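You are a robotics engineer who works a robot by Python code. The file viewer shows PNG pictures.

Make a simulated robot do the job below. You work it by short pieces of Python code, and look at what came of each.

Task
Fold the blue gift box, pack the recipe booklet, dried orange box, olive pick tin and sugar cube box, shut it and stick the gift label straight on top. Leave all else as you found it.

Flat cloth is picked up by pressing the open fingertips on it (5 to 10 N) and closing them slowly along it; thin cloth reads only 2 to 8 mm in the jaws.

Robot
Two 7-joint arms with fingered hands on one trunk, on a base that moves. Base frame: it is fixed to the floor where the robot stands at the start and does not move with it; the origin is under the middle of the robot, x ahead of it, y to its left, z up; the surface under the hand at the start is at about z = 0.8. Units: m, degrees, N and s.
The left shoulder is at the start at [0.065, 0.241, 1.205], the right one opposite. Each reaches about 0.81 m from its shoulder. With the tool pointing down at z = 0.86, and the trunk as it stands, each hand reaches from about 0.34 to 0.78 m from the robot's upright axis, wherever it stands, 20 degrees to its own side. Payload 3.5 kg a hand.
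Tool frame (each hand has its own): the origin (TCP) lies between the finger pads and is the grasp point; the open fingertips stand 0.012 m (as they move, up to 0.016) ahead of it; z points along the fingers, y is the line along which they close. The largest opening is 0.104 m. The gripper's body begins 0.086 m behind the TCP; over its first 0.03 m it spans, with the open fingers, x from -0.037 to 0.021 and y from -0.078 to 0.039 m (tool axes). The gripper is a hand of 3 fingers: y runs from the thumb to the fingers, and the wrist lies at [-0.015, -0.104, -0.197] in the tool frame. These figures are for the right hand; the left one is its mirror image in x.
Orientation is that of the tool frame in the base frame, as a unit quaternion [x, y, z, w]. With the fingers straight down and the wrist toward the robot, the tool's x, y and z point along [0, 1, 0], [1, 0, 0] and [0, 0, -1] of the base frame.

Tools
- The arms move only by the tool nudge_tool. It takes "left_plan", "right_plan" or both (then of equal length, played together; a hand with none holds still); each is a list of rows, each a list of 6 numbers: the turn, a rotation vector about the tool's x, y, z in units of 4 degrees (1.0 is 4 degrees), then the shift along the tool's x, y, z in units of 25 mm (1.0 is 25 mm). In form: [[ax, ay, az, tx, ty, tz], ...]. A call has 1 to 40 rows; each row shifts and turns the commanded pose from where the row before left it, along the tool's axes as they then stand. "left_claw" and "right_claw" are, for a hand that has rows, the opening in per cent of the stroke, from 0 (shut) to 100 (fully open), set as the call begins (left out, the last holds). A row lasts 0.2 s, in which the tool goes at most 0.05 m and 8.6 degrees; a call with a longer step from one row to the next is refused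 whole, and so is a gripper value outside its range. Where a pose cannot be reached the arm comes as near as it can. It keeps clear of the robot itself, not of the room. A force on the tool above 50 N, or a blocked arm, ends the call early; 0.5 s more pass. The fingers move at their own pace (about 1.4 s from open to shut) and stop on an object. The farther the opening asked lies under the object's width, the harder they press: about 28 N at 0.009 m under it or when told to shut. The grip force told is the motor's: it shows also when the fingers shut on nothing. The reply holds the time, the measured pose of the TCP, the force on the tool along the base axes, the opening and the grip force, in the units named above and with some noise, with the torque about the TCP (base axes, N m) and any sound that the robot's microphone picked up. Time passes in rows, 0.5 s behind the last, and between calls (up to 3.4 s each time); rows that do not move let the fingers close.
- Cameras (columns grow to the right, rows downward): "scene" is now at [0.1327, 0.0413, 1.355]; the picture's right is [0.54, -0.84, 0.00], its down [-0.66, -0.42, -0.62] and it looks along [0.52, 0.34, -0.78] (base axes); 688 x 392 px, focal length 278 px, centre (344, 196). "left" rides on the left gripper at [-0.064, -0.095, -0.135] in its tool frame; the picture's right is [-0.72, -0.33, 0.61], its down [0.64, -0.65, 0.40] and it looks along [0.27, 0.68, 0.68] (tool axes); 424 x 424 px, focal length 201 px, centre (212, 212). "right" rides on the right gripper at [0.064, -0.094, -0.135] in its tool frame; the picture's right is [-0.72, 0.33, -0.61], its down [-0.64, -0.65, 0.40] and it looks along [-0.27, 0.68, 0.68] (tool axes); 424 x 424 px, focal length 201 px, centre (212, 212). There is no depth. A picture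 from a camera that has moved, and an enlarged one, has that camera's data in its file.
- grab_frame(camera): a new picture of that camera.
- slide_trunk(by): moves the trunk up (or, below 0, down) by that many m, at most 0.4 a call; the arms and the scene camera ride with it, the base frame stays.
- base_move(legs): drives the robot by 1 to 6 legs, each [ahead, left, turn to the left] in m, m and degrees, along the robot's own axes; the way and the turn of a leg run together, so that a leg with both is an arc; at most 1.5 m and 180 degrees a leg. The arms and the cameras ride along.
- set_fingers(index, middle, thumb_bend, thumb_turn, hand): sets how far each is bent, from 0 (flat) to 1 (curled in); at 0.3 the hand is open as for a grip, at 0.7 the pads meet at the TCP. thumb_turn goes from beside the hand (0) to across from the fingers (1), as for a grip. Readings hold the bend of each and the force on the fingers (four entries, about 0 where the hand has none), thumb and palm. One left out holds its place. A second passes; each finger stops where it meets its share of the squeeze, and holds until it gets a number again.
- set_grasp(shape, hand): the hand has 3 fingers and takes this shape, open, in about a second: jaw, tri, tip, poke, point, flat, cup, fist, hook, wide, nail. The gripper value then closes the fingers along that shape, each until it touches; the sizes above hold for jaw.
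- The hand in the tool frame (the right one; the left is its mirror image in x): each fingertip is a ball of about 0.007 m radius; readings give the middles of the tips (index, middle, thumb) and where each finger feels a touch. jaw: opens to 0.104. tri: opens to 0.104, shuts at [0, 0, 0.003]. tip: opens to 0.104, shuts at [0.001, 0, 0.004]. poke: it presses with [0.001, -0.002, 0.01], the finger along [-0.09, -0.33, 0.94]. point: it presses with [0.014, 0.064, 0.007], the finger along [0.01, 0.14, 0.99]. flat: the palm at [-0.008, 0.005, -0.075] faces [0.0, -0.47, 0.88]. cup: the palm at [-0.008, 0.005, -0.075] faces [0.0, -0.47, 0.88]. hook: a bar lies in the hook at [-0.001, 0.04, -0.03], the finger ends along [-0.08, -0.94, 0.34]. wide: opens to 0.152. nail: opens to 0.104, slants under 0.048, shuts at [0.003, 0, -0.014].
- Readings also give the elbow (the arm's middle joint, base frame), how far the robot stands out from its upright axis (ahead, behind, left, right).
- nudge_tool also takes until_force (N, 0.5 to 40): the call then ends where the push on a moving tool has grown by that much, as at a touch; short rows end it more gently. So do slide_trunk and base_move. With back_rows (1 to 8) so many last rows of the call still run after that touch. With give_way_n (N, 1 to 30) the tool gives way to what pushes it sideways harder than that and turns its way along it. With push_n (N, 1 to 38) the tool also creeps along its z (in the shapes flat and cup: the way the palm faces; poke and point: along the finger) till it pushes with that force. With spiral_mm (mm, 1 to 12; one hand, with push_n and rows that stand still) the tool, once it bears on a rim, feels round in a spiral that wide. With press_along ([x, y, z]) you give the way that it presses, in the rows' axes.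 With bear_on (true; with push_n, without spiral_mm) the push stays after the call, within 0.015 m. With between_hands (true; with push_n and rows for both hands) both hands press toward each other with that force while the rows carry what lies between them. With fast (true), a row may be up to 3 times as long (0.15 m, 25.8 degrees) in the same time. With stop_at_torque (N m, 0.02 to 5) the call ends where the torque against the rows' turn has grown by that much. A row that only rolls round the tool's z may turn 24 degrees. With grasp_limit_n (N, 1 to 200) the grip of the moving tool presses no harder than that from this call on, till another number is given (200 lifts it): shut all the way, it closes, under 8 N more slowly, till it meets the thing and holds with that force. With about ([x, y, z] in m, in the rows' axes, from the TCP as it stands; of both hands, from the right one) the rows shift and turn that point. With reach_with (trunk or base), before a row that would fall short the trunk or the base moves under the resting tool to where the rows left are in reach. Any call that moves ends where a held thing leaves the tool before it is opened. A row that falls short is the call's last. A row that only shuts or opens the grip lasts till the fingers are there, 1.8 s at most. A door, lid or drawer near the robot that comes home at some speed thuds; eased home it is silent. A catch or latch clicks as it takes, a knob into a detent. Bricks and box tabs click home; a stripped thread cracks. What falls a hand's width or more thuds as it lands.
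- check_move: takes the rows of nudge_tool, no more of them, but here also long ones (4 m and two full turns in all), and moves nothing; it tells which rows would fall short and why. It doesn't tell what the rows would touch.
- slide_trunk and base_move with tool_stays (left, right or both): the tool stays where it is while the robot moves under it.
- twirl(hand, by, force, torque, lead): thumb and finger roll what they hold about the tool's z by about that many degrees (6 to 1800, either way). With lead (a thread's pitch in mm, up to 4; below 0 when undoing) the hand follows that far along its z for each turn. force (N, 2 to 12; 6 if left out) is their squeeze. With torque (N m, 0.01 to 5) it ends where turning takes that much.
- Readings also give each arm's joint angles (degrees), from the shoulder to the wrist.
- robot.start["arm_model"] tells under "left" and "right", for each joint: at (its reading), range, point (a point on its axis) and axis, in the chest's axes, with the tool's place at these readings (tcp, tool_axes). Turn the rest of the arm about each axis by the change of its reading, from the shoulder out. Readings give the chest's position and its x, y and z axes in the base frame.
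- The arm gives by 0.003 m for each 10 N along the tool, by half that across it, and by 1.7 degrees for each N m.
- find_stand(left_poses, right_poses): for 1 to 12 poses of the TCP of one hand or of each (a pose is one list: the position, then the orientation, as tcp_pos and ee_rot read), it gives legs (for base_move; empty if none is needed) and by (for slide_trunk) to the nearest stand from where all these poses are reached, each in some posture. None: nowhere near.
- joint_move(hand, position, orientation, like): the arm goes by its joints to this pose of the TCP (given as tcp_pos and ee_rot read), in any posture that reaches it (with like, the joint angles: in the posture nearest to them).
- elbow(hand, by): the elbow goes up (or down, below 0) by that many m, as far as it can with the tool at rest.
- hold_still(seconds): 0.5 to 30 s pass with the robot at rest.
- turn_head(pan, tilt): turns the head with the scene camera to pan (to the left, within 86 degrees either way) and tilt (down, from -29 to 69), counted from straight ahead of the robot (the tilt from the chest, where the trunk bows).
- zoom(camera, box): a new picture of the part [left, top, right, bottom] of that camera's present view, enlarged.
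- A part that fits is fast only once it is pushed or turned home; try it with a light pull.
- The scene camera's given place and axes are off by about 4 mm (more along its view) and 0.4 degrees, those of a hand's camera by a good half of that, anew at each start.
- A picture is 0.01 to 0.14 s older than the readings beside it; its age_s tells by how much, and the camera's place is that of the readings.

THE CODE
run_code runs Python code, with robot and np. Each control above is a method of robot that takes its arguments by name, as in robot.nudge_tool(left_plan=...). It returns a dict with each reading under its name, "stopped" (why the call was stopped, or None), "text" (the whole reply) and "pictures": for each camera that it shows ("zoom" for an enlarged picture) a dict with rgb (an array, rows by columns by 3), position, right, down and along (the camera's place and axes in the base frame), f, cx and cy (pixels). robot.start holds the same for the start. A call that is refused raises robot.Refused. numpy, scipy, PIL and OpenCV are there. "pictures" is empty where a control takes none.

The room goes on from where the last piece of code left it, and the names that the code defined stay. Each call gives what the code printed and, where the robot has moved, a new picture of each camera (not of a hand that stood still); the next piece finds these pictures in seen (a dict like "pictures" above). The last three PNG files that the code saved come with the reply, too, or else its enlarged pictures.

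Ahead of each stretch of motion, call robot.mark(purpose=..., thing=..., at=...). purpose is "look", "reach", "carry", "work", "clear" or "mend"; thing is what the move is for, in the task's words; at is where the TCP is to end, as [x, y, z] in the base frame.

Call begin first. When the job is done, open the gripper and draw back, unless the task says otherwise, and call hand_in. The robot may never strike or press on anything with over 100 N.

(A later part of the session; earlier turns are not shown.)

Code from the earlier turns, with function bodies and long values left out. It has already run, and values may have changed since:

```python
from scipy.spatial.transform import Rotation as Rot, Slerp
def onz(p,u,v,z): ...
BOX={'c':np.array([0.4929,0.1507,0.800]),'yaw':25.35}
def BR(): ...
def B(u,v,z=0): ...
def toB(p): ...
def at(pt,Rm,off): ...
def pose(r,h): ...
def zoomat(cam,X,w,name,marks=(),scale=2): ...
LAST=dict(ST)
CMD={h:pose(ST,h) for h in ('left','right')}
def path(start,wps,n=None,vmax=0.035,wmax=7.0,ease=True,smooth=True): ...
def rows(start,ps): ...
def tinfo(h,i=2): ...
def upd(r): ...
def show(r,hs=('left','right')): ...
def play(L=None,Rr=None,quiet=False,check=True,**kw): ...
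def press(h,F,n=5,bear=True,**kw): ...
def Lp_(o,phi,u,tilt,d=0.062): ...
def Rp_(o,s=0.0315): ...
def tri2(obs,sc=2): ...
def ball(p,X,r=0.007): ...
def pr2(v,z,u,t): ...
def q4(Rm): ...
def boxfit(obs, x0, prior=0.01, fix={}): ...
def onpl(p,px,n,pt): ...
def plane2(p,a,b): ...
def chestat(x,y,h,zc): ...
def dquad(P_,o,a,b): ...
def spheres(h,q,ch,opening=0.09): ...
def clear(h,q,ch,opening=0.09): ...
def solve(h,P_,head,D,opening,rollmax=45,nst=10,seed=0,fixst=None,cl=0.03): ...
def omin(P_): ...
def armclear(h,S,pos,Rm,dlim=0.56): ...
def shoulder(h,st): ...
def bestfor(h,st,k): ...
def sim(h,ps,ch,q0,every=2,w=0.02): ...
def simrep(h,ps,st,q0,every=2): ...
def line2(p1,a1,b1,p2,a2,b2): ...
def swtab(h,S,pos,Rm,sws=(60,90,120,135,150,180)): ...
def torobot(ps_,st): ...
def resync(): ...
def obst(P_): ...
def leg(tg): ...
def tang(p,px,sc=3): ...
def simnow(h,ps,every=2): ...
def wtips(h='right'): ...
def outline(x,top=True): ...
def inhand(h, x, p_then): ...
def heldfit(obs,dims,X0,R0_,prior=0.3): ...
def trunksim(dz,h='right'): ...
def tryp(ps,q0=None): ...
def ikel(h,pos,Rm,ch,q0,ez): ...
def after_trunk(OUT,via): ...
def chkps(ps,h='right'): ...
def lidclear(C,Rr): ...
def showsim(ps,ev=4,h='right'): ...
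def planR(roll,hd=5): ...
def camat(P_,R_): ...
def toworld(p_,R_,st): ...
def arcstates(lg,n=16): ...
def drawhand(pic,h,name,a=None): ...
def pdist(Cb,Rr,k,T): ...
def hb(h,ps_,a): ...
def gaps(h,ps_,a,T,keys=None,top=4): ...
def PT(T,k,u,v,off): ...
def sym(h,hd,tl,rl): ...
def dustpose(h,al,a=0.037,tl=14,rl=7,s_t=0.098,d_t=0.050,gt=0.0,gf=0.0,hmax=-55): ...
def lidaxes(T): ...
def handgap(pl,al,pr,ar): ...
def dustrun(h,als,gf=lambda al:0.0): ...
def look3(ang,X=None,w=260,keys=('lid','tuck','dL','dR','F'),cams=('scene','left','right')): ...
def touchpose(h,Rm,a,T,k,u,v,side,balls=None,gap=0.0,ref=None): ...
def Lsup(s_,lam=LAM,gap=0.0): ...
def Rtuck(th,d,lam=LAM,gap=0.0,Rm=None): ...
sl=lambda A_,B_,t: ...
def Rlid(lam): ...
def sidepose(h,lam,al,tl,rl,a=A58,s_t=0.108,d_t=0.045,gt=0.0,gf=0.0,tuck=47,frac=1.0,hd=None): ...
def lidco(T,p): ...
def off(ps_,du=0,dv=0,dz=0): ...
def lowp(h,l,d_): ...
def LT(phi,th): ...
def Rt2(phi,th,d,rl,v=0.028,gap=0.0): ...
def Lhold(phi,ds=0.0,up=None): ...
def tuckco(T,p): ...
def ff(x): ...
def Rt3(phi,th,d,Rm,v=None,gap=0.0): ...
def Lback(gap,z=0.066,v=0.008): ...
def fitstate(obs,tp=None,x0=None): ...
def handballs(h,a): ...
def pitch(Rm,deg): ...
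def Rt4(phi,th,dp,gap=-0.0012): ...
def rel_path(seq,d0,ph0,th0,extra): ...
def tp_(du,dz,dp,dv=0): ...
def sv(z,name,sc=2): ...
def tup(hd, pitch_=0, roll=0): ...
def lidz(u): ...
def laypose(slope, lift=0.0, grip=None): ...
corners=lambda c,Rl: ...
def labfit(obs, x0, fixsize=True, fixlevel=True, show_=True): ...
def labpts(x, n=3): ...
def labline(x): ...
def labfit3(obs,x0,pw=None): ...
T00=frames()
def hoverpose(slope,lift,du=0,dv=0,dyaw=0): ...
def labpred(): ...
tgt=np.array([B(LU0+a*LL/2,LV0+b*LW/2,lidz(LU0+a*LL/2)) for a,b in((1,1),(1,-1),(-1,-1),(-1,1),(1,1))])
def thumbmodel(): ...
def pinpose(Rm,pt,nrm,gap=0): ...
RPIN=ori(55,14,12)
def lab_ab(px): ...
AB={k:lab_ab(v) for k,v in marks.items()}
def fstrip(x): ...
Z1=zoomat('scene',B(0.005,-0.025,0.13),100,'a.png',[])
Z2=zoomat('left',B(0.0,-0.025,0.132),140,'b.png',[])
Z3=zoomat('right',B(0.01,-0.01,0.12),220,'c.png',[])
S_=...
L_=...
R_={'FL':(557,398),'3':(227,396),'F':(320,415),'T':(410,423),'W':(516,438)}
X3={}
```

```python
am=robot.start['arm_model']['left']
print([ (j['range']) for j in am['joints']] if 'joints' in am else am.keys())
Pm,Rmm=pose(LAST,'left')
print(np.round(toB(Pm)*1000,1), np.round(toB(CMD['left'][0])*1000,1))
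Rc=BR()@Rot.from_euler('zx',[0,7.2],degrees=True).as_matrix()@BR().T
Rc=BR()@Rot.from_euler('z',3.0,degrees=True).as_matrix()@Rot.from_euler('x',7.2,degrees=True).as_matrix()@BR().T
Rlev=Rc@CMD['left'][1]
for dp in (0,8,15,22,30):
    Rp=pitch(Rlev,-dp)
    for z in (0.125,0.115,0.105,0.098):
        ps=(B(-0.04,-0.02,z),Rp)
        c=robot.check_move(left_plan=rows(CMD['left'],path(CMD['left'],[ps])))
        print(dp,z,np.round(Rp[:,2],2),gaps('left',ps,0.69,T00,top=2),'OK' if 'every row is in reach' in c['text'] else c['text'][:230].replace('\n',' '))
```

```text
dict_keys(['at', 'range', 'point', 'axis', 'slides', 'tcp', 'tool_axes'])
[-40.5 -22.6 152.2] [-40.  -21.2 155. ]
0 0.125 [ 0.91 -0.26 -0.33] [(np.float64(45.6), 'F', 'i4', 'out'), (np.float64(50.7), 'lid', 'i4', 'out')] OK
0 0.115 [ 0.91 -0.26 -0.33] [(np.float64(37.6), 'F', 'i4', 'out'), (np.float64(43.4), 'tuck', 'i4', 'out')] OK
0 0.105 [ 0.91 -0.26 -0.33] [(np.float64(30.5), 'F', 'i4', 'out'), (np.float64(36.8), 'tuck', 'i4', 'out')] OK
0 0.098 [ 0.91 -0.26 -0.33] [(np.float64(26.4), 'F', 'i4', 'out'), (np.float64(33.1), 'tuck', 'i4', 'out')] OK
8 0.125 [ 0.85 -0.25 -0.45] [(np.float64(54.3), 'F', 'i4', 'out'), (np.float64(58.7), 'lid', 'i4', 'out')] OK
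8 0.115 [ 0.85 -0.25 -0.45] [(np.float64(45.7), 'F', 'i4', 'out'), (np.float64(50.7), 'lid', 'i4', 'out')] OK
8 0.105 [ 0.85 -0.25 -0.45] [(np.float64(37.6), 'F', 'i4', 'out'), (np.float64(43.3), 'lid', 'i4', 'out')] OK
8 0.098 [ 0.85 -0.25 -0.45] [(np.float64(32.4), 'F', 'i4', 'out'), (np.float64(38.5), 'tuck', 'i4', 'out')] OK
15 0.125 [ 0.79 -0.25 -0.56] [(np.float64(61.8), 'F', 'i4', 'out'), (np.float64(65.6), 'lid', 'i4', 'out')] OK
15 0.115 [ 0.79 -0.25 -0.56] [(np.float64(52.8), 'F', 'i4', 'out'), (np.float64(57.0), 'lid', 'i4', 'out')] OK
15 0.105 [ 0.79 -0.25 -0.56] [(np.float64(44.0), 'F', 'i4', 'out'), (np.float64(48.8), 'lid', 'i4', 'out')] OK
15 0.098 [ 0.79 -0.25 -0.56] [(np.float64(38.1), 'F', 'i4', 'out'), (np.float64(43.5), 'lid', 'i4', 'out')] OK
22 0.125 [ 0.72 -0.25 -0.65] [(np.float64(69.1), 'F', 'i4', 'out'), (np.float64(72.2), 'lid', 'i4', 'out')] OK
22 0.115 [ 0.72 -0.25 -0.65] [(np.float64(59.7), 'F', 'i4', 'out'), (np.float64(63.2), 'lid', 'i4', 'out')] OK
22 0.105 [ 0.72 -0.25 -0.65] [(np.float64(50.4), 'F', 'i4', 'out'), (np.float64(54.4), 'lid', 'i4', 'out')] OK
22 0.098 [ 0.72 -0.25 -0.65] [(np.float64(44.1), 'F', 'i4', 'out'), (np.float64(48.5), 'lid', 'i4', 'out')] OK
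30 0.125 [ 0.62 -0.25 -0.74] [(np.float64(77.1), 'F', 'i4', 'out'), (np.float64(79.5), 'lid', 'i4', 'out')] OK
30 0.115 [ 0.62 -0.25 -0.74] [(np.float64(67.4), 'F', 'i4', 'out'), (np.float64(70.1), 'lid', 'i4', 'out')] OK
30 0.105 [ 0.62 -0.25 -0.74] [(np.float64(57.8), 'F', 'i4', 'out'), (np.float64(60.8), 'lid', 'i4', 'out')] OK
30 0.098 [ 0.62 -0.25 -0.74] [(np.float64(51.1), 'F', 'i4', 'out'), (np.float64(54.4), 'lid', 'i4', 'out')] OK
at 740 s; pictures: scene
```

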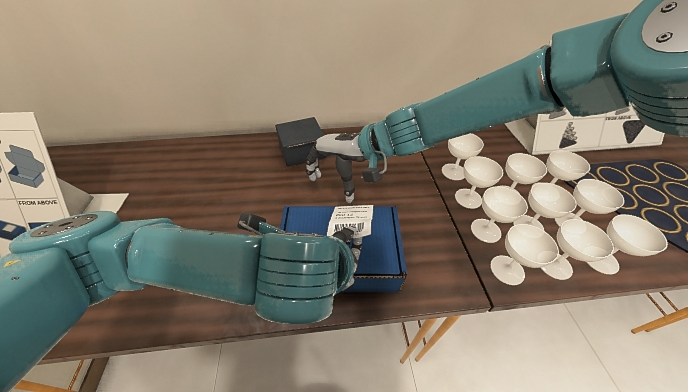

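```python
for dp in (0,8,15,22,30):
    Rp=pitch(Rlev,-dp)
    for z in (0.125,0.115,0.105,0.098):
        ps=(B(-0.04,-0.02,z),Rp)
        print(dp,z,[(float(a),b,c) for a,b,c,d in gaps('left',ps,0.0,T00,top=3)])
```

```text
0 0.125 [(9.7, 'F', 'm2'), (12.0, 'lid', 'm2'), (12.6, 'tuck', 'm2')]
0 0.115 [(-0.2, 'F', 'm2'), (3.8, 'lid', 'm2'), (3.8, 'tuck', 'm2')]
0 0.105 [(-7.3, 'F', 'm2'), (-0.7, 'tuck', 'm2'), (0.8, 'lid', 'm2')]
0 0.098 [(-6.6, 'F', 'm2'), (-4.2, 'lid', 'i2'), (-2.6, 'tuck', 'i2')]
8 0.125 [(16.9, 'F', 'm2'), (19.6, 'lid', 'm2'), (20.2, 'tuck', 'm2')]
8 0.115 [(7.1, 'F', 'm2'), (11.1, 'lid', 'm2'), (11.3, 'tuck', 'm2')]
8 0.105 [(-2.0, 'F', 'm2'), (4.3, 'tuck', 'm2'), (5.0, 'lid', 'm2')]
8 0.098 [(-4.0, 'F', 'm2'), (-1.0, 'lid', 'm1'), (2.6, 'tuck', 'i2')]
15 0.125 [(23.4, 'F', 'm2'), (26.1, 'lid', 'm2'), (26.8, 'tuck', 'm2')]
15 0.115 [(13.7, 'F', 'm2'), (17.4, 'lid', 'm2'), (17.8, 'tuck', 'm2')]
15 0.105 [(4.4, 'F', 'm2'), (8.4, 'lid', 'm1'), (9.8, 'tuck', 'm2')]
15 0.098 [(-0.9, 'F', 'm2'), (1.4, 'lid', 'm1'), (5.9, 'tuck', 'm2')]
22 0.125 [(30.1, 'F', 'm2'), (31.0, 'lid', 'm1'), (33.4, 'tuck', 'm2')]
22 0.115 [(20.3, 'F', 'm2'), (21.0, 'lid', 'm1'), (24.2, 'tuck', 'm2')]
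22 0.105 [(10.8, 'F', 'm2'), (11.0, 'lid', 'm1'), (15.6, 'tuck', 'm2')]
22 0.098 [(4.0, 'lid', 'm1'), (4.7, 'F', 'm2'), (10.5, 'tuck', 'm2')]
30 0.125 [(32.7, 'lid', 'in0'), (37.6, 'F', 'm2'), (38.3, 'tuck', 'm1')]
30 0.115 [(22.7, 'lid', 'in0'), (27.8, 'F', 'm2'), (28.9, 'tuck', 'm1')]
30 0.105 [(12.7, 'lid', 'in0'), (18.1, 'F', 'm2'), (20.0, 'tuck', 'm1')]
30 0.098 [(5.7, 'lid', 'in0'), (11.6, 'F', 'm2'), (14.4, 'tuck', 'm1')]
at 740 s; pictures: none, as the robot has not moved
```

```python
tg=(CMD['left'][0]+BR()@np.array([0.0005,-0.0022,-0.019]),Rlev)
robot.mark(purpose='carry',thing='gift label',at=[float(x) for x in tg[0]])
r=play(L=path(CMD['left'],[tg],n=6)); tinfo('left')
Z1=zoomat('scene',B(0.005,-0.02,0.105),110,'a.png',[tgt])
Z2=zoomat('left',B(0.0,-0.02,0.112),150,'b.png',[tgt])
Z3=zoomat('right',B(0.02,-0.01,0.10),220,'c.png',[tgt])
```

```text
t 741.4 stopped: 
  left B [-38.6 -22.  133. ] err [ 0.9  1.4 -3. ] 0.5deg F(B) [ 0.49  0.41 -0.2 ] w 0.0 g 3.5 ff [2.3, 2.0, 0.0, 0.0, 3.5, 0.0] q [68, 13, -86, 125, 28, -103, -96]
left tips [[-36.3, -15.3, 121.3], [-39.9, -32.1, 124.7], [-36.0, -22.8, 134.4]] touch [[-35.2, -15.9, 127.0], [-39.1, -30.5, 128.8], [-36.8, -23.4, 129.6]]
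at 741 s; pictures: scene, left, a.png, b.png, c.png
```

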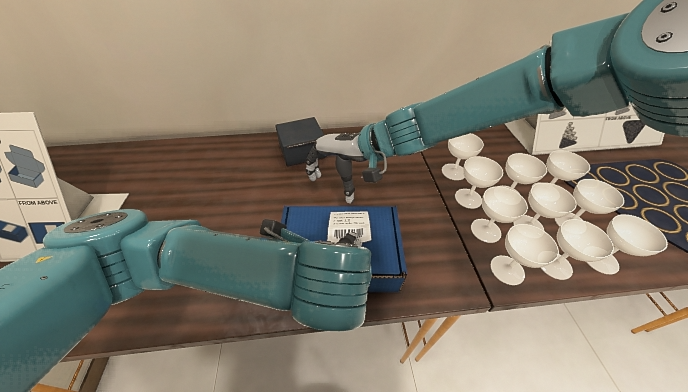

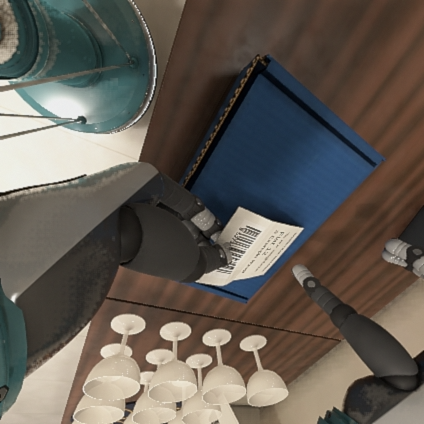

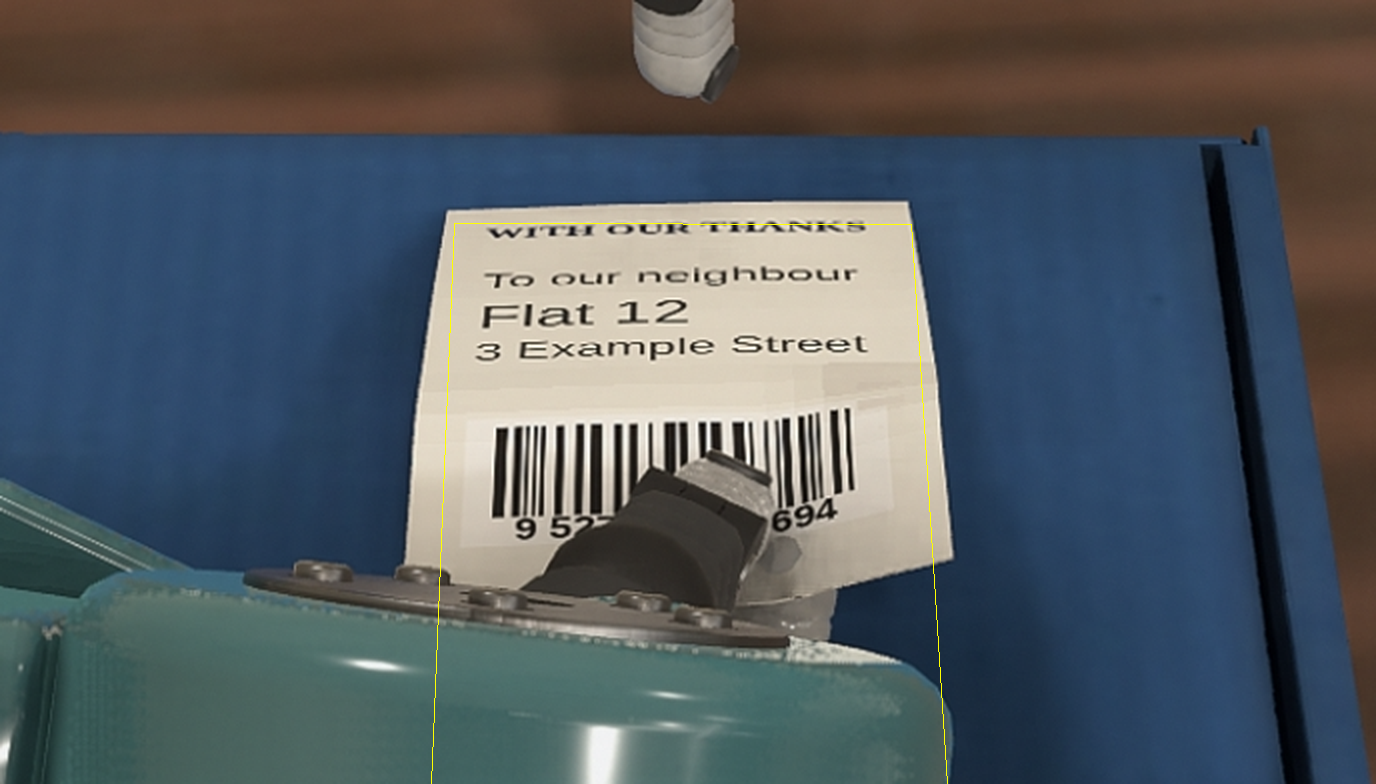

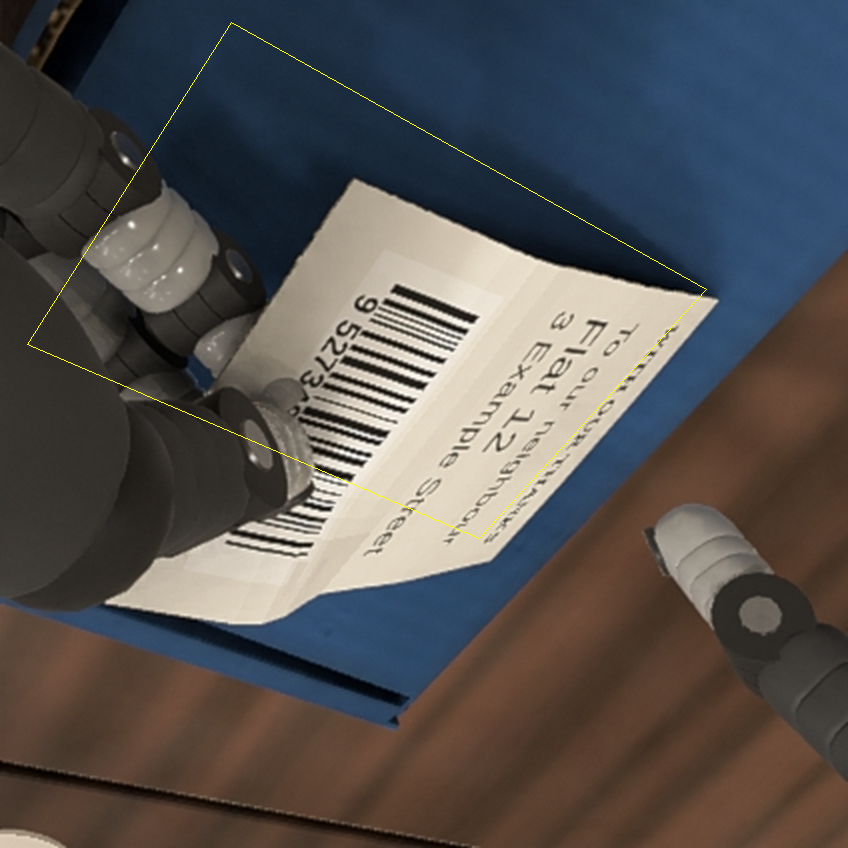

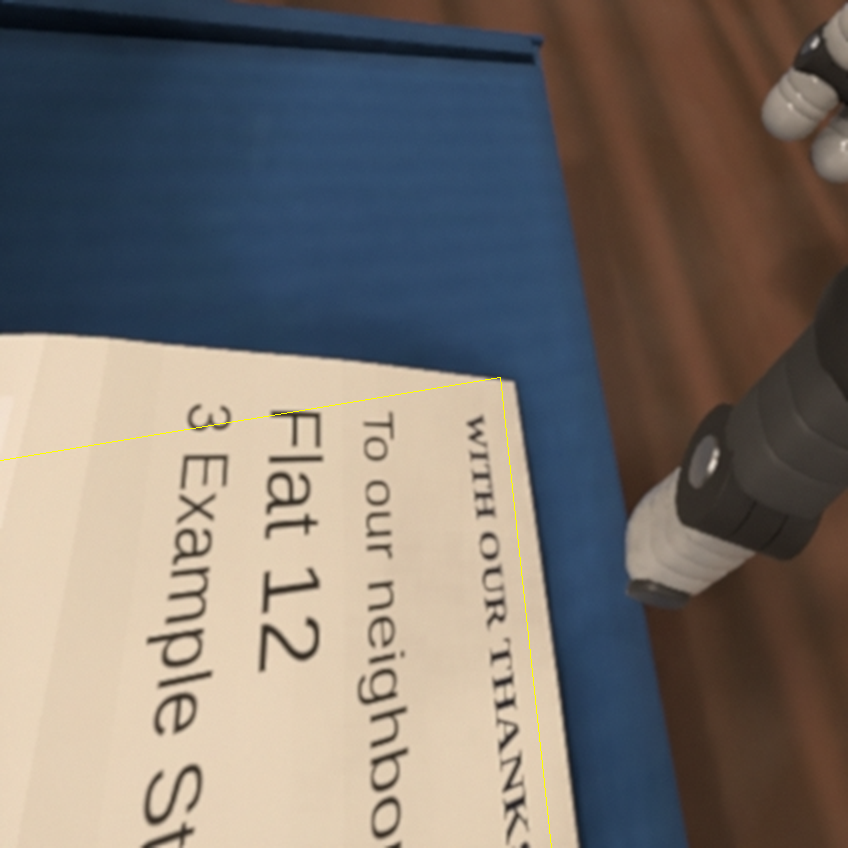

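```python
def measure(S_,L_,Z1,Z2):
    X3={}
    for k in S_:
        if k in L_:
            X,e=tri2([(Z1,S_[k]),(Z2,L_[k])]); X3[k]=toB(X); print(f'{k:6s} {np.round(toB(X)*1000,1)} {e}')
    for a,b in(('FL','FR'),('W','S'),('T','r'),('3','t'),('barTL','barTR'),('barBL','barBR')):
        if a in X3 and b in X3:
            d=X3[a]-X3[b]; d0=AB[a]-AB[b]
            print(a,b,'len %.1f (%.1f)'%(np.linalg.norm(d)*1000,np.linalg.norm(d0)*1000),'yaw %.1f (print %.1f) roll %.1f'%(np.degrees(np.arctan2(-d[0],d[1])),np.degrees(np.arctan2(-d0[0],d0[1])),np.degrees(np.arcsin(d[2]/np.linalg.norm(d)))))
    for a,b,c,d_ in (('FL','FR','T','r'),('T','r','3','t'),('3','t','barTL','barTR'),('barTL','barTR','barBL','barBR'),('FL','FR','barBL','barBR')):
        if all(k in X3 for k in(a,b,c,d_)):
            d=(X3[a]+X3[b]-X3[c]-X3[d_])/2; d[1]-=((AB[a]+AB[b]-AB[c]-AB[d_])/2)[1]; print(a,c,np.round(d*1000,1),'yaw %.1f pitch %.1f'%(np.degrees(np.arctan2(d[1],d[0])),np.degrees(np.arctan2(-d[2],d[0]))))
    return X3
S_={'FL':(447,211),'FR':(908,201),'barTL':(497,429),'barTR':(851,408),'barBL':(492,517),'barBR':(856,489),'3':(488,351),'t':(860,343),'T':(497,279),'r':(851,273),'W':(498,232),'S':(857,227),'bR':(1268,130)}
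L_={'FL':(719,299),'FR':(491,562),'barTL':(478,317),'barBL':(396,284),'barTR':(305,556),'barBR':(227,542),'3':(561,320),'t':(374,552),'T':(628,331),'r':(450,541),'W':(670,333),'S':(490,540),'bR':(397,724)}
X3=measure(S_,L_,Z1,Z2)
for k in('FL','FR'): print(k,np.round(toB(onz(Z1,S_[k][0]/2,S_[k][1]/2,0.7995+0.0815+0.0005))*1000,1), np.round(toB(onz(Z2,L_[k][0]/2,L_[k][1]/2,0.7995+0.0815+0.0005))*1000,1))
for px in((0,132),(600,134),(1200,137)): print(np.round(toB(onz(Z1,px[0]/2,px[1]/2,0.7995+0.0825))*1000,1))
for px in((848,250),(600,504),(412,700)): print(np.round(toB(onz(Z2,px[0]/2,px[1]/2,0.7995+0.0825))*1000,1))
```

```text
FL     [53.8 19.3 87.9] [[-0.4, -0.7], [-0.9, -0.1]]
FR     [ 54.6 -57.   90. ] [[-0.4, -1.2], [-1.0, -0.5]]
barTL  [-15.9   8.1 125.5] [[-0.1, -1.6], [-1.5, -0.9]]
barTR  [-14.5 -42.8 128.7] [[-0.0, -0.7], [-0.7, -0.5]]
barBL  [-32.8   8.3 128.3] [[0.2, -1.8], [-1.5, -1.2]]
barBR  [-30.7 -42.7 132.3] [[0.0, -1.3], [-1.0, -0.9]]
3      [  4.7  10.3 115.7] [[0.0, 0.1], [-0.2, 0.0]]
t      [  5.5 -45.6 117.2] [[-0.1, -0.7], [-0.7, -0.4]]
T      [ 27.7   9.9 103.6] [[-0.3, -0.7], [-0.9, -0.3]]
r      [ 28.4 -45.8 104.7] [[-0.3, -1.3], [-1.2, -0.6]]
W      [44.2 10.4 94.3] [[-0.2, -0.3], [-0.5, -0.1]]
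S      [ 44.4 -47.8  95.9] [[-0.3, -1.0], [-0.9, -0.4]]
bR     [  78.6 -120.8   79.9] [[-0.4, -1.2], [-0.9, -0.5]]
FL FR len 76.3 (76.5) yaw 0.6 (print -0.0) roll -1.6
W S len 58.3 (58.4) yaw 0.2 (print -0.6) roll -1.5
T r len 55.7 (55.9) yaw 0.7 (print -0.8) roll -1.2
3 t len 55.9 (56.9) yaw 0.8 (print -0.3) roll -1.5
barTL barTR len 51.1 (51.8) yaw 1.7 (print -0.8) roll -3.6
barBL barBR len 51.2 (51.7) yaw 2.4 (print -0.5) roll -4.5
FL T [ 26.1  -0.4 -15.2] yaw -0.8 pitch 30.2
T 3 [ 22.9  -0.4 -12.3] yaw -1.1 pitch 28.3
3 barTL [ 20.3  -0.5 -10.6] yaw -1.3 pitch 27.6
barTL barBL [16.6  0.2 -3.2] yaw 0.8 pitch 11.1
FL barBL [ 85.9  -1.  -41.4] yaw -0.7 pitch 25.7
FL [58.6 19.6 81.5] [60.2 17.8 81.5]
FR [ 61.1 -57.9  81.5] [ 63.4 -62.9  81.5]
[75.1 96.8 82. ]
[75.1 -6.  82. ]
[  74.9 -108.5   82. ]
[76.  39.6 82. ]
[ 74.9 -37.   82. ]
[  74.7 -109.7   82. ]
at 741 s; pictures: none, as the robot has not moved
```

```python
Pm,Rmm=pose(LAST,'left'); cpt=np.array([0.0007,0.0042,0.0034])   # pinch contact in the tool frame
Rl2=BR()@Rot.from_euler('z',-0.4,degrees=True).as_matrix()@Rot.from_euler('x',1.5,degrees=True).as_matrix()@BR().T@CMD['left'][1]
c0=toB(CMD['left'][0]+CMD['left'][1]@cpt); cm=toB(Pm+Rmm@cpt); print(c0,cm)
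e=c0-cm
def lp(u,z,dp): return at(B(u+e[0],c0[1]-0.0013,z+e[2]),pitch(Rl2,-dp),cpt)
W=[lp(cm[0],cm[2]-0.0045,0),lp(cm[0]-0.0030,cm[2]-0.015,8),lp(cm[0]-0.0042,0.105,15)]
pl=path(CMD['left'],W,n=10)
print([ (float(gaps('left',(p-BR()@e,R_),0.0,T00,top=1)[0][0])) for p,R_ in pl])
nrm=BR()@np.array([-np.sin(np.radians(1.8)),0,np.cos(np.radians(1.8))])
pr_=pinpose(RPIN,B(0.036,-0.020,lidz(0.036)),nrm,gap=0.010)
print(np.round(toB(pr_[0])*1000,1),np.round(toB(CMD['right'][0])*1000,1))
prr=path(CMD['right'],[off(CMD['right'],-0.004,0,0.001),off(pr_,0.008,0,0.006),pr_],n=10)
print([round(handgap(a,0,b,0.02)*1000) for a,b in zip(pl,prr)])
print(chkps(pl,'left'),chkps(prr))
showsim(pl,3,'left')
```

```text
[-0.0379133  -0.02454475  0.13091454] [-0.03699419 -0.02315982  0.12791914]
[14.8, 12.2, 11.2, 10.7, 10.5, 10.3, 10.0, 9.9, 9.8, 9.8]
contact by nail0 [21.  22.9 21.5]
[ 72.1  40.9 114.8] [107.9  36.3 127. ]
[71, 71, 68, 65, 61, 56, 51, 46, 41, 39]
every row is in reach every row is in reach
    [ 0.42 -0.14  0.93] [  73   12  -91  124   33 -101  -91] [0.35 0.16 1.07] [ 0.27 -0.11  1.1 ] 0 16 fing
    [ 0.42 -0.14  0.92] [ 84  12 -98 122  45 -91 -84] [0.37 0.15 1.12] [ 0.28 -0.11  1.1 ] 0 11 fing
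    [ 0.42 -0.14  0.92] [  90   12 -100  120   54  -85  -83] [0.37 0.15 1.14] [ 0.3  -0.11  1.11] 0 10 fing
    [ 0.42 -0.14  0.91] [  92   12 -101  118   60  -81  -85] [0.37 0.16 1.15] [ 0.32 -0.11  1.11] 0 9 fing
worst (np.float64(0.009), 'fing', 8)
at 741 s; pictures: scene
```

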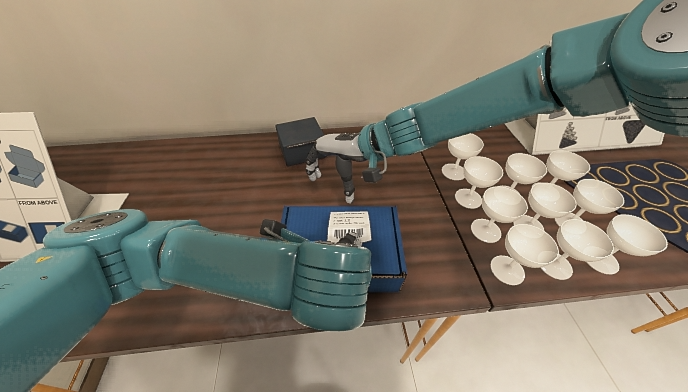

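```python
robot.mark(purpose='carry',thing='gift label',at=[float(x) for x in pl[-1][0]])
r=play(L=pl,Rr=prr); tinfo('left'); tinfo('right')
Z1=zoomat('scene',B(0.005,-0.02,0.095),110,'a.png',[tgt])
Z2=zoomat('left',B(0.0,-0.02,0.095),160,'b.png',[tgt])
Z3=zoomat('right',B(0.02,-0.01,0.09),260,'c.png',[tgt])
```

```text
t 743.6 stopped: 
  left B [-40.7 -24.  109.8] err [ 1.6  0.8 -3.5] 0.6deg F(B) [0.09 0.7  0.9 ] w 0.0 g 4.6 ff [2.1, 1.9, 0.0, 0.1, 3.5, 0.0] q [69, 12, -81, 117, 46, -99, -100]
  right B [ 72.4  40.  112.8] err [ 0.3 -1.  -2. ] 0.3deg F(B) [-1.1  -0.02 -0.2 ] w 0.0754 g 0.1 ff [0.0, 0.0, 0.1, 0.0, 0.0, 0.1] q [110, 14, -132, 88, 47, 0, 74]
left tips [[-41.4, -17.0, 98.1], [-44.2, -33.8, 101.8], [-37.8, -24.6, 111.5]] touch [[-39.4, -17.4, 103.0], [-41.8, -33.4, 105.6], [-40.0, -24.9, 105.9]]
right tips [[79.6, 59.8, 115.4], [93.4, 49.7, 111.7], [36.8, -17.3, 97.2]] touch None
at 744 s; pictures: scene, right, left, a.png, b.png, c.png
```

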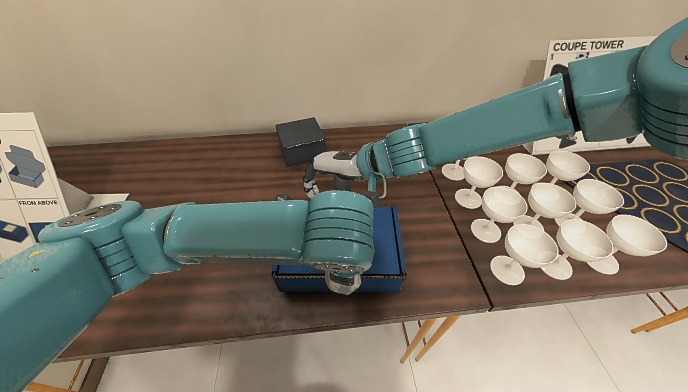

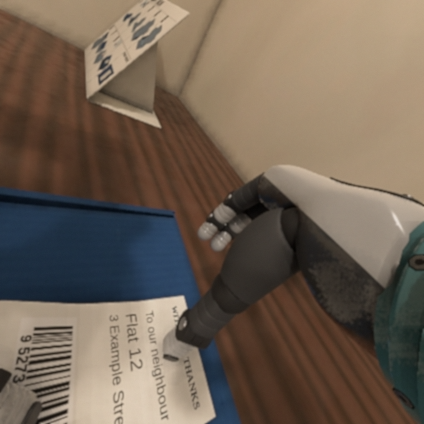

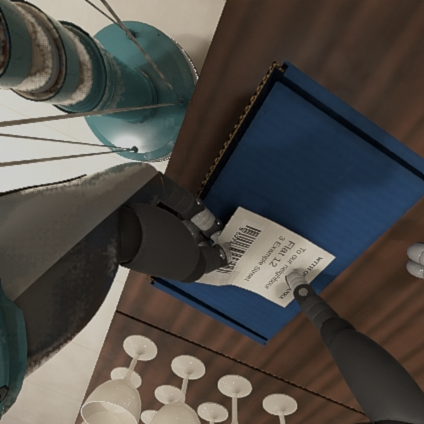

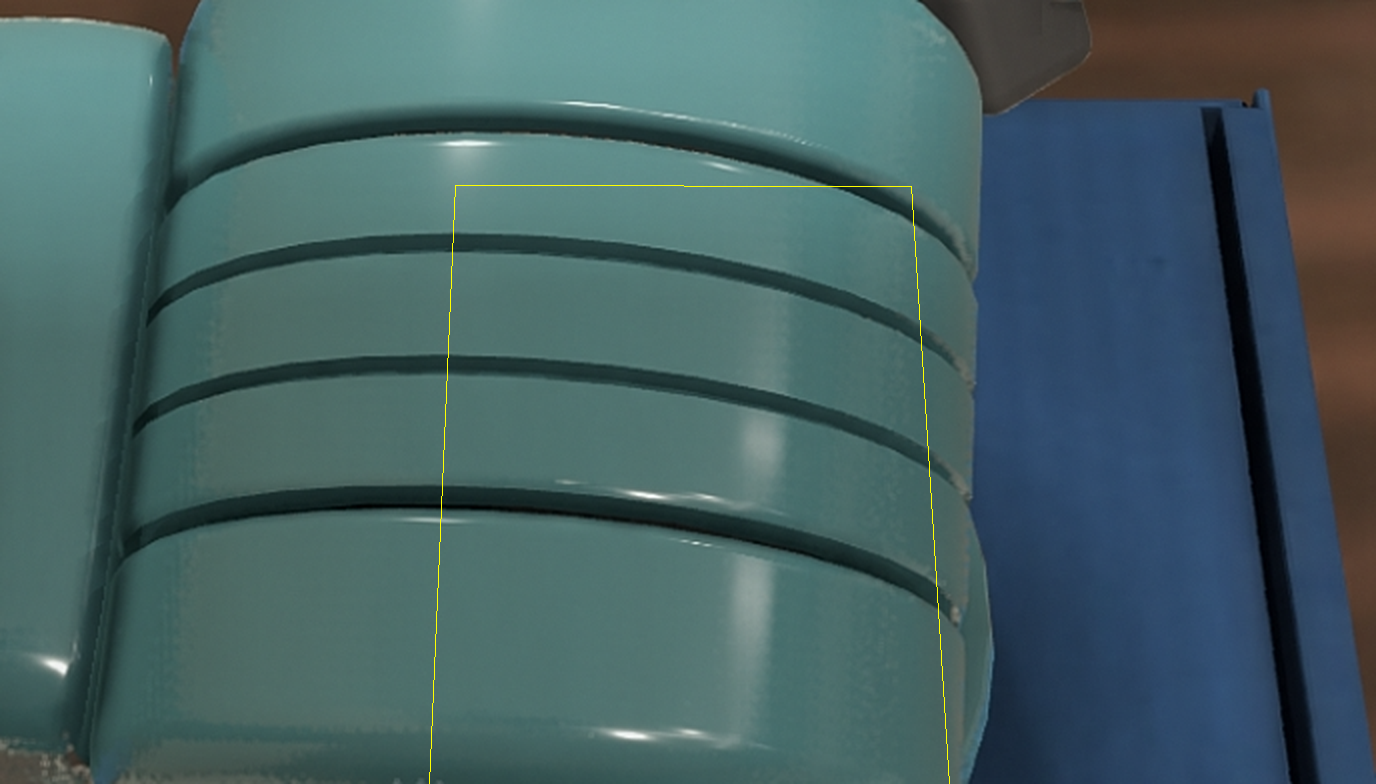

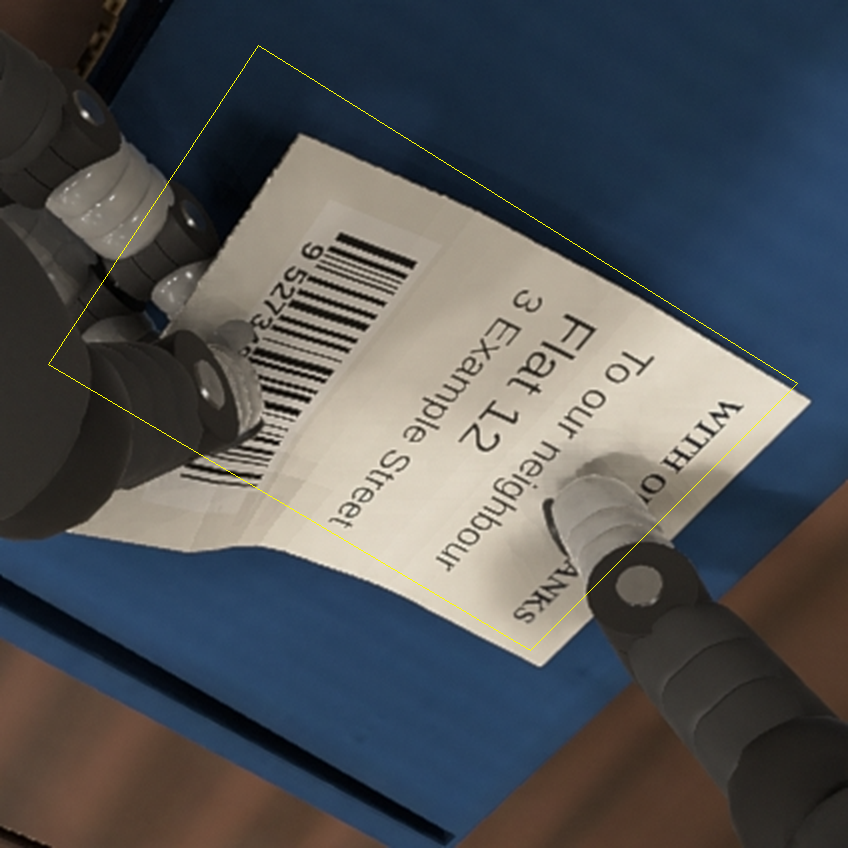

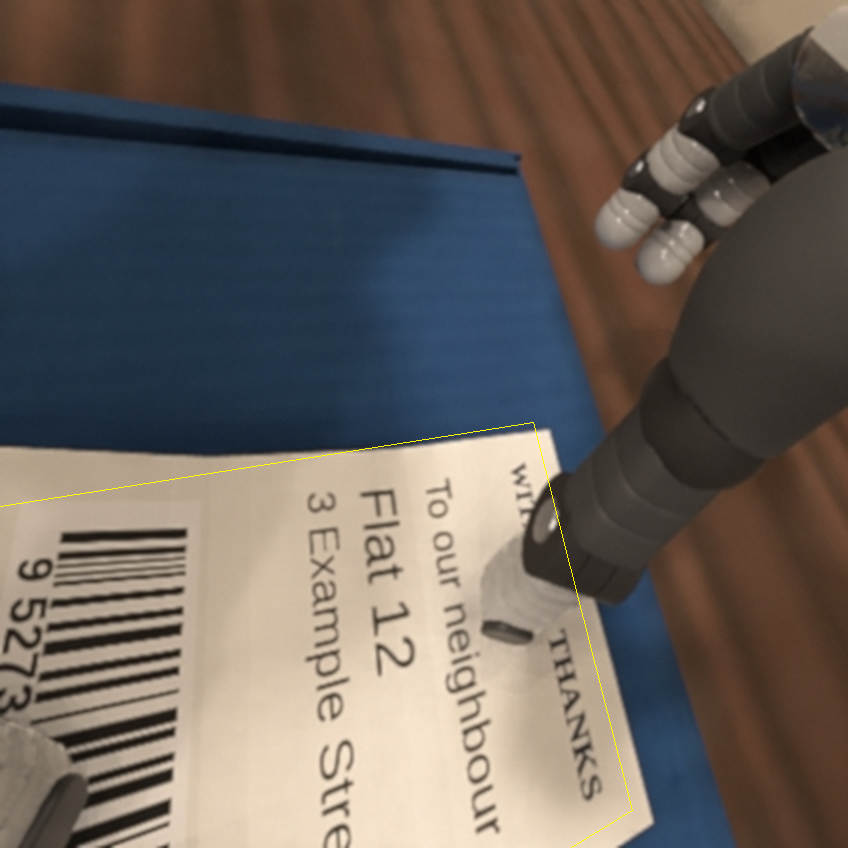

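```python
def onlid(p,px):
    z=0.0815
    for _ in range(3): X=toB(onz(p,px[0]/2,px[1]/2,BOX['c'][2]+z)); z=lidz(X[0])
    return X
def yawof(p,a,b):
    A,Bq=onlid(p,a),onlid(p,b); d=A-Bq; print(np.round(A*1000,1),np.round(Bq*1000,1),'len %.1f'%(np.linalg.norm(d)*1000),'ang %.2f'%np.degrees(np.arctan2(-d[0],d[1]) if abs(d[1])>abs(d[0]) else np.arctan2(d[1],d[0])))
print(BOX)
yawof(Z2,(812,401),(540,667)); yawof(Z2,(848,481),(462,842)); yawof(Z2,(812,401),(640,300)); yawof(Z2,(540,667),(400,594))
yawof(Z3,(549,430),(654,823)); yawof(Z3,(522,175),(737,848))
```

```text
{'c': array([ 0.46152262, -0.11339917,  0.8       ]), 'yaw': np.float64(-1.0873419497136005)}
[60.6 16.8 81.5] [ 60.3 -60.5  81.5] len 77.4 ang -0.22
[77.   7.7 82.1] [  77.1 -109.9   82.1] len 117.6 ang 0.04
[60.6 16.8 81.5] [23.3 15.8 80.4] len 37.3 ang 1.56
[ 60.3 -60.5  81.5] [ 27.1 -62.5  80.5] len 33.2 ang 3.47
[59.8 15.6 81.5] [ 59.8 -61.5  81.5] len 77.1 ang 0.02
[ 75.6 106.3  82. ] [ 76.1 -71.4  82. ] len 177.7 ang 0.16
at 744 s; pictures: none, as the robot has not moved
```

```python
tg=off(CMD['right'],0.0,-0.003,-0.006)
robot.mark(purpose='work',thing='gift label',at=[float(x) for x in off(tg,0,0,-0.004)[0]])
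r=play(Rr=path(CMD['right'],[tg],n=3)); tinfo('right')
r=press('right',11,n=6); show(r,['left'])
Z2=zoomat('left',B(0.0,-0.02,0.095),160,'b.png',[tgt])
Z3=zoomat('right',B(0.02,-0.01,0.09),260,'c.png',[tgt])
```

```text
t 744.5 stopped: 
  right B [ 72.2  37.  106.4] err [ 0.  -1.  -2.4] 0.4deg F(B) [-1.19 -0.62 -0.6 ] w 0.0754 g 0.1 ff [0.0, 0.1, 0.0, 0.0, 0.0, 0.0] q [109, 15, -132, 88, 47, 0, 73]
right tips [[79.3, 56.8, 109.1], [93.1, 46.8, 105.3], [36.7, -20.4, 90.7]] touch None
t 745.9 stopped: 
  right B [ 72.2  38.5 100.9] err [0. 0. 0.] 0.0deg Fmean(B) [1.   1.47 8.34] w 0.0755 g 5.3 ff [0.1, 0.0, 0.1, 0.1, 10.1, 0.0] q [109, 13, -133, 87, 47, 0, 74]
right tips [[79.3, 58.3, 103.2], [93.1, 48.2, 99.4], [36.4, -19.0, 86.3]] touch [None, None, [35.4, -27.0, 80.1]]
t 745.9 stopped: 
  left B [-40.7 -24.  109.6] err [ 1.6  0.8 -3.7] 0.7deg Fmean(B) [ 0.86 -0.66 -0.42] w 0.0 g 3.3 ff [1.8, 2.0, 0.0, 0.0, 3.4, 0.0] q [69, 12, -81, 117, 46, -99, -100]
at 746 s; pictures: scene, right, b.png, c.png
```

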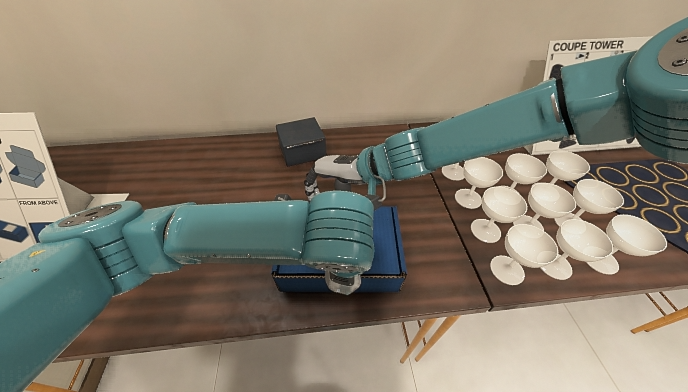

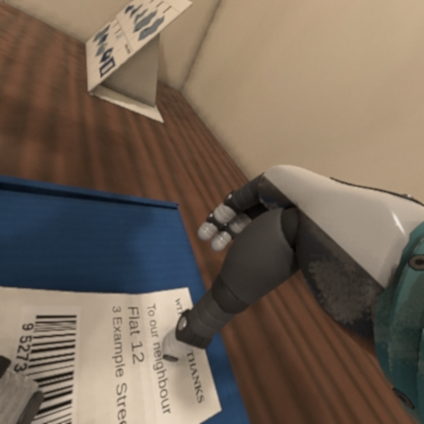

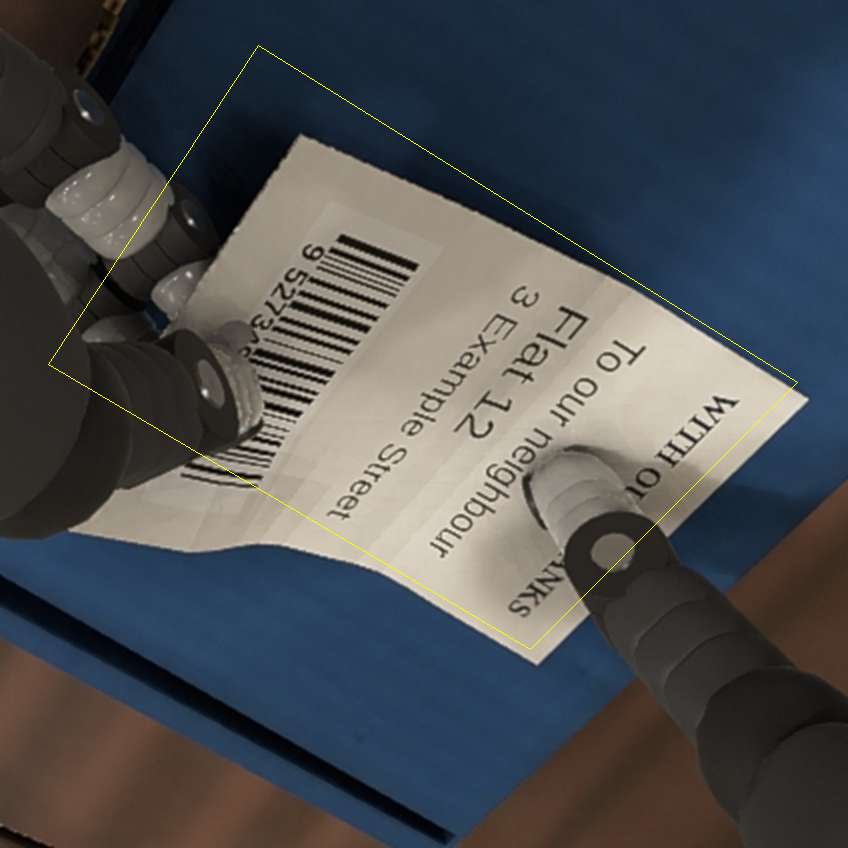

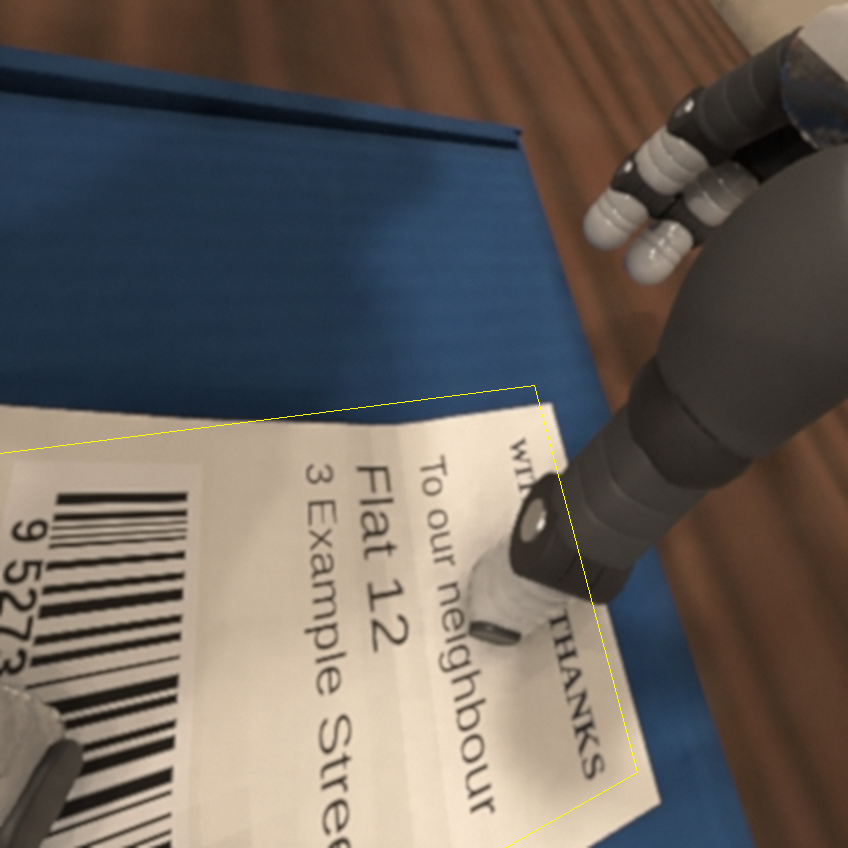

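```python
plw=path(CMD['left'],[off(CMD['left'],-0.034,0.0,0.003)],n=8)
robot.mark(purpose='clear',thing='gift label',at=[float(x) for x in plw[-1][0]])
r=upd(robot.set_fingers(thumb_bend=0.55,hand='left')); show(r); tinfo('left'); tinfo('right')
Z2=zoomat('left',B(0.0,-0.02,0.095),160,'b.png',[tgt])
Z3=zoomat('right',B(0.0,-0.01,0.09),300,'c.png',[tgt])
print(chkps(plw,'left'))
```

```text
t 747.2 stopped: 
  left B [-40.5 -23.6 109.6] err [ 1.8  1.2 -3.7] 0.7deg Fmean(B) [ 0.86 -0.21 -0.33] w 0.0193 g 0.5 ff [0.0, 0.6, 0.0, 0.0, 0.1, 0.1] q [69, 12, -81, 117, 46, -99, -100]
  right B [ 72.1  38.5 100.9] err [-0.1 -0.   0. ] 0.1deg Fmean(B) [1.38 1.99 9.84] w 0.0755 g 4.9 ff [0.0, 0.0, 0.0, 0.0, 9.8, 0.0] q [109, 13, -133, 87, 47, 0, 74]
left tips [[-41.1, -16.6, 97.9], [-44.8, -34.3, 101.9], [-26.1, -28.9, 127.1]] touch [None, [-42.2, -37.0, 104.9], None]
right tips [[79.2, 58.3, 103.2], [93.0, 48.2, 99.5], [36.3, -19.0, 86.3]] touch [None, None, [35.4, -25.8, 80.0]]
every row is in reach
at 748 s; pictures: scene, left, b.png, c.png
```

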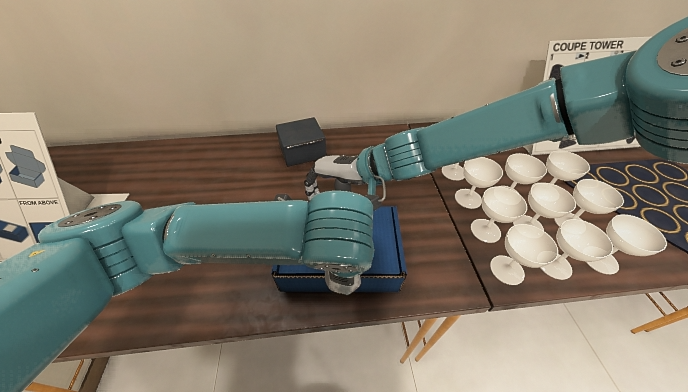

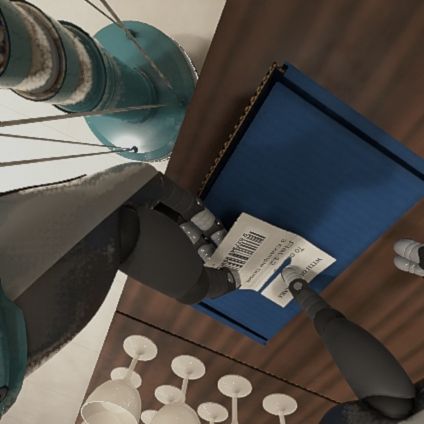

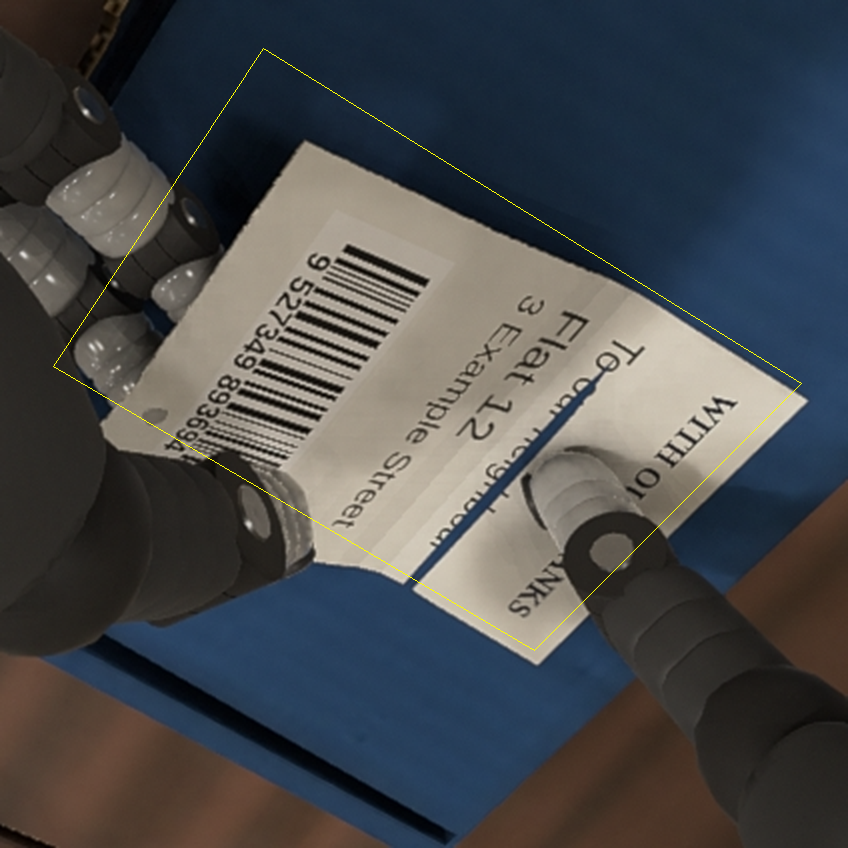

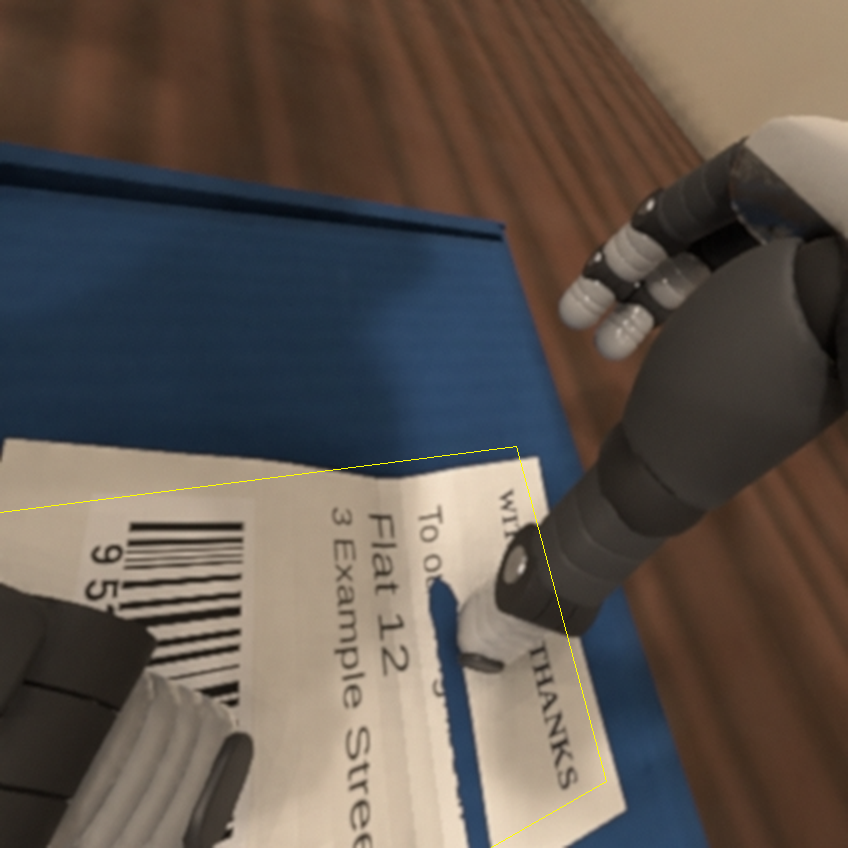

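```python
r=play(L=plw,until_force=3.5); show(r,['right']); tinfo('left')
Z2=zoomat('left',B(-0.01,-0.02,0.09),170,'b.png',[tgt])
Z3=zoomat('right',B(0.0,-0.01,0.09),300,'c.png',[tgt])
```

```text
t 748.9 stopped: stopped in row 3 (left hand): the force on the tool changed by as much as was asked; the c
  left B [-43.2 -25.4 110.1] err [33.1 -0.6 -6.2] 0.7deg F(B) [ 0.9  -0.18 -0.3 ] w 0.0183 g 0.4 ff [0.0, 0.5, 0.0, 0.1, 0.0, 0.1] q [69, 12, -81, 118, 46, -100, -99]
t 748.9 stopped: stopped in row 3 (left hand): the force on the tool changed by as much as was asked; the c
  right B [ 71.4  36.6 101.7] err [-0.8 -1.9  0.8] 0.3deg F(B) [ 1.78  0.83 11.  ] w 0.0761 g 5.6 ff [0.1, 0.1, 0.0, 0.0, 10.7, 0.0] q [109, 13, -133, 87, 47, 0, 74]
left tips [[-43.9, -18.4, 98.4], [-45.4, -35.9, 106.9], [-28.7, -30.6, 127.3]] touch [None, [-42.0, -40.1, 110.7], None]
at 749 s; pictures: scene, b.png, c.png
```

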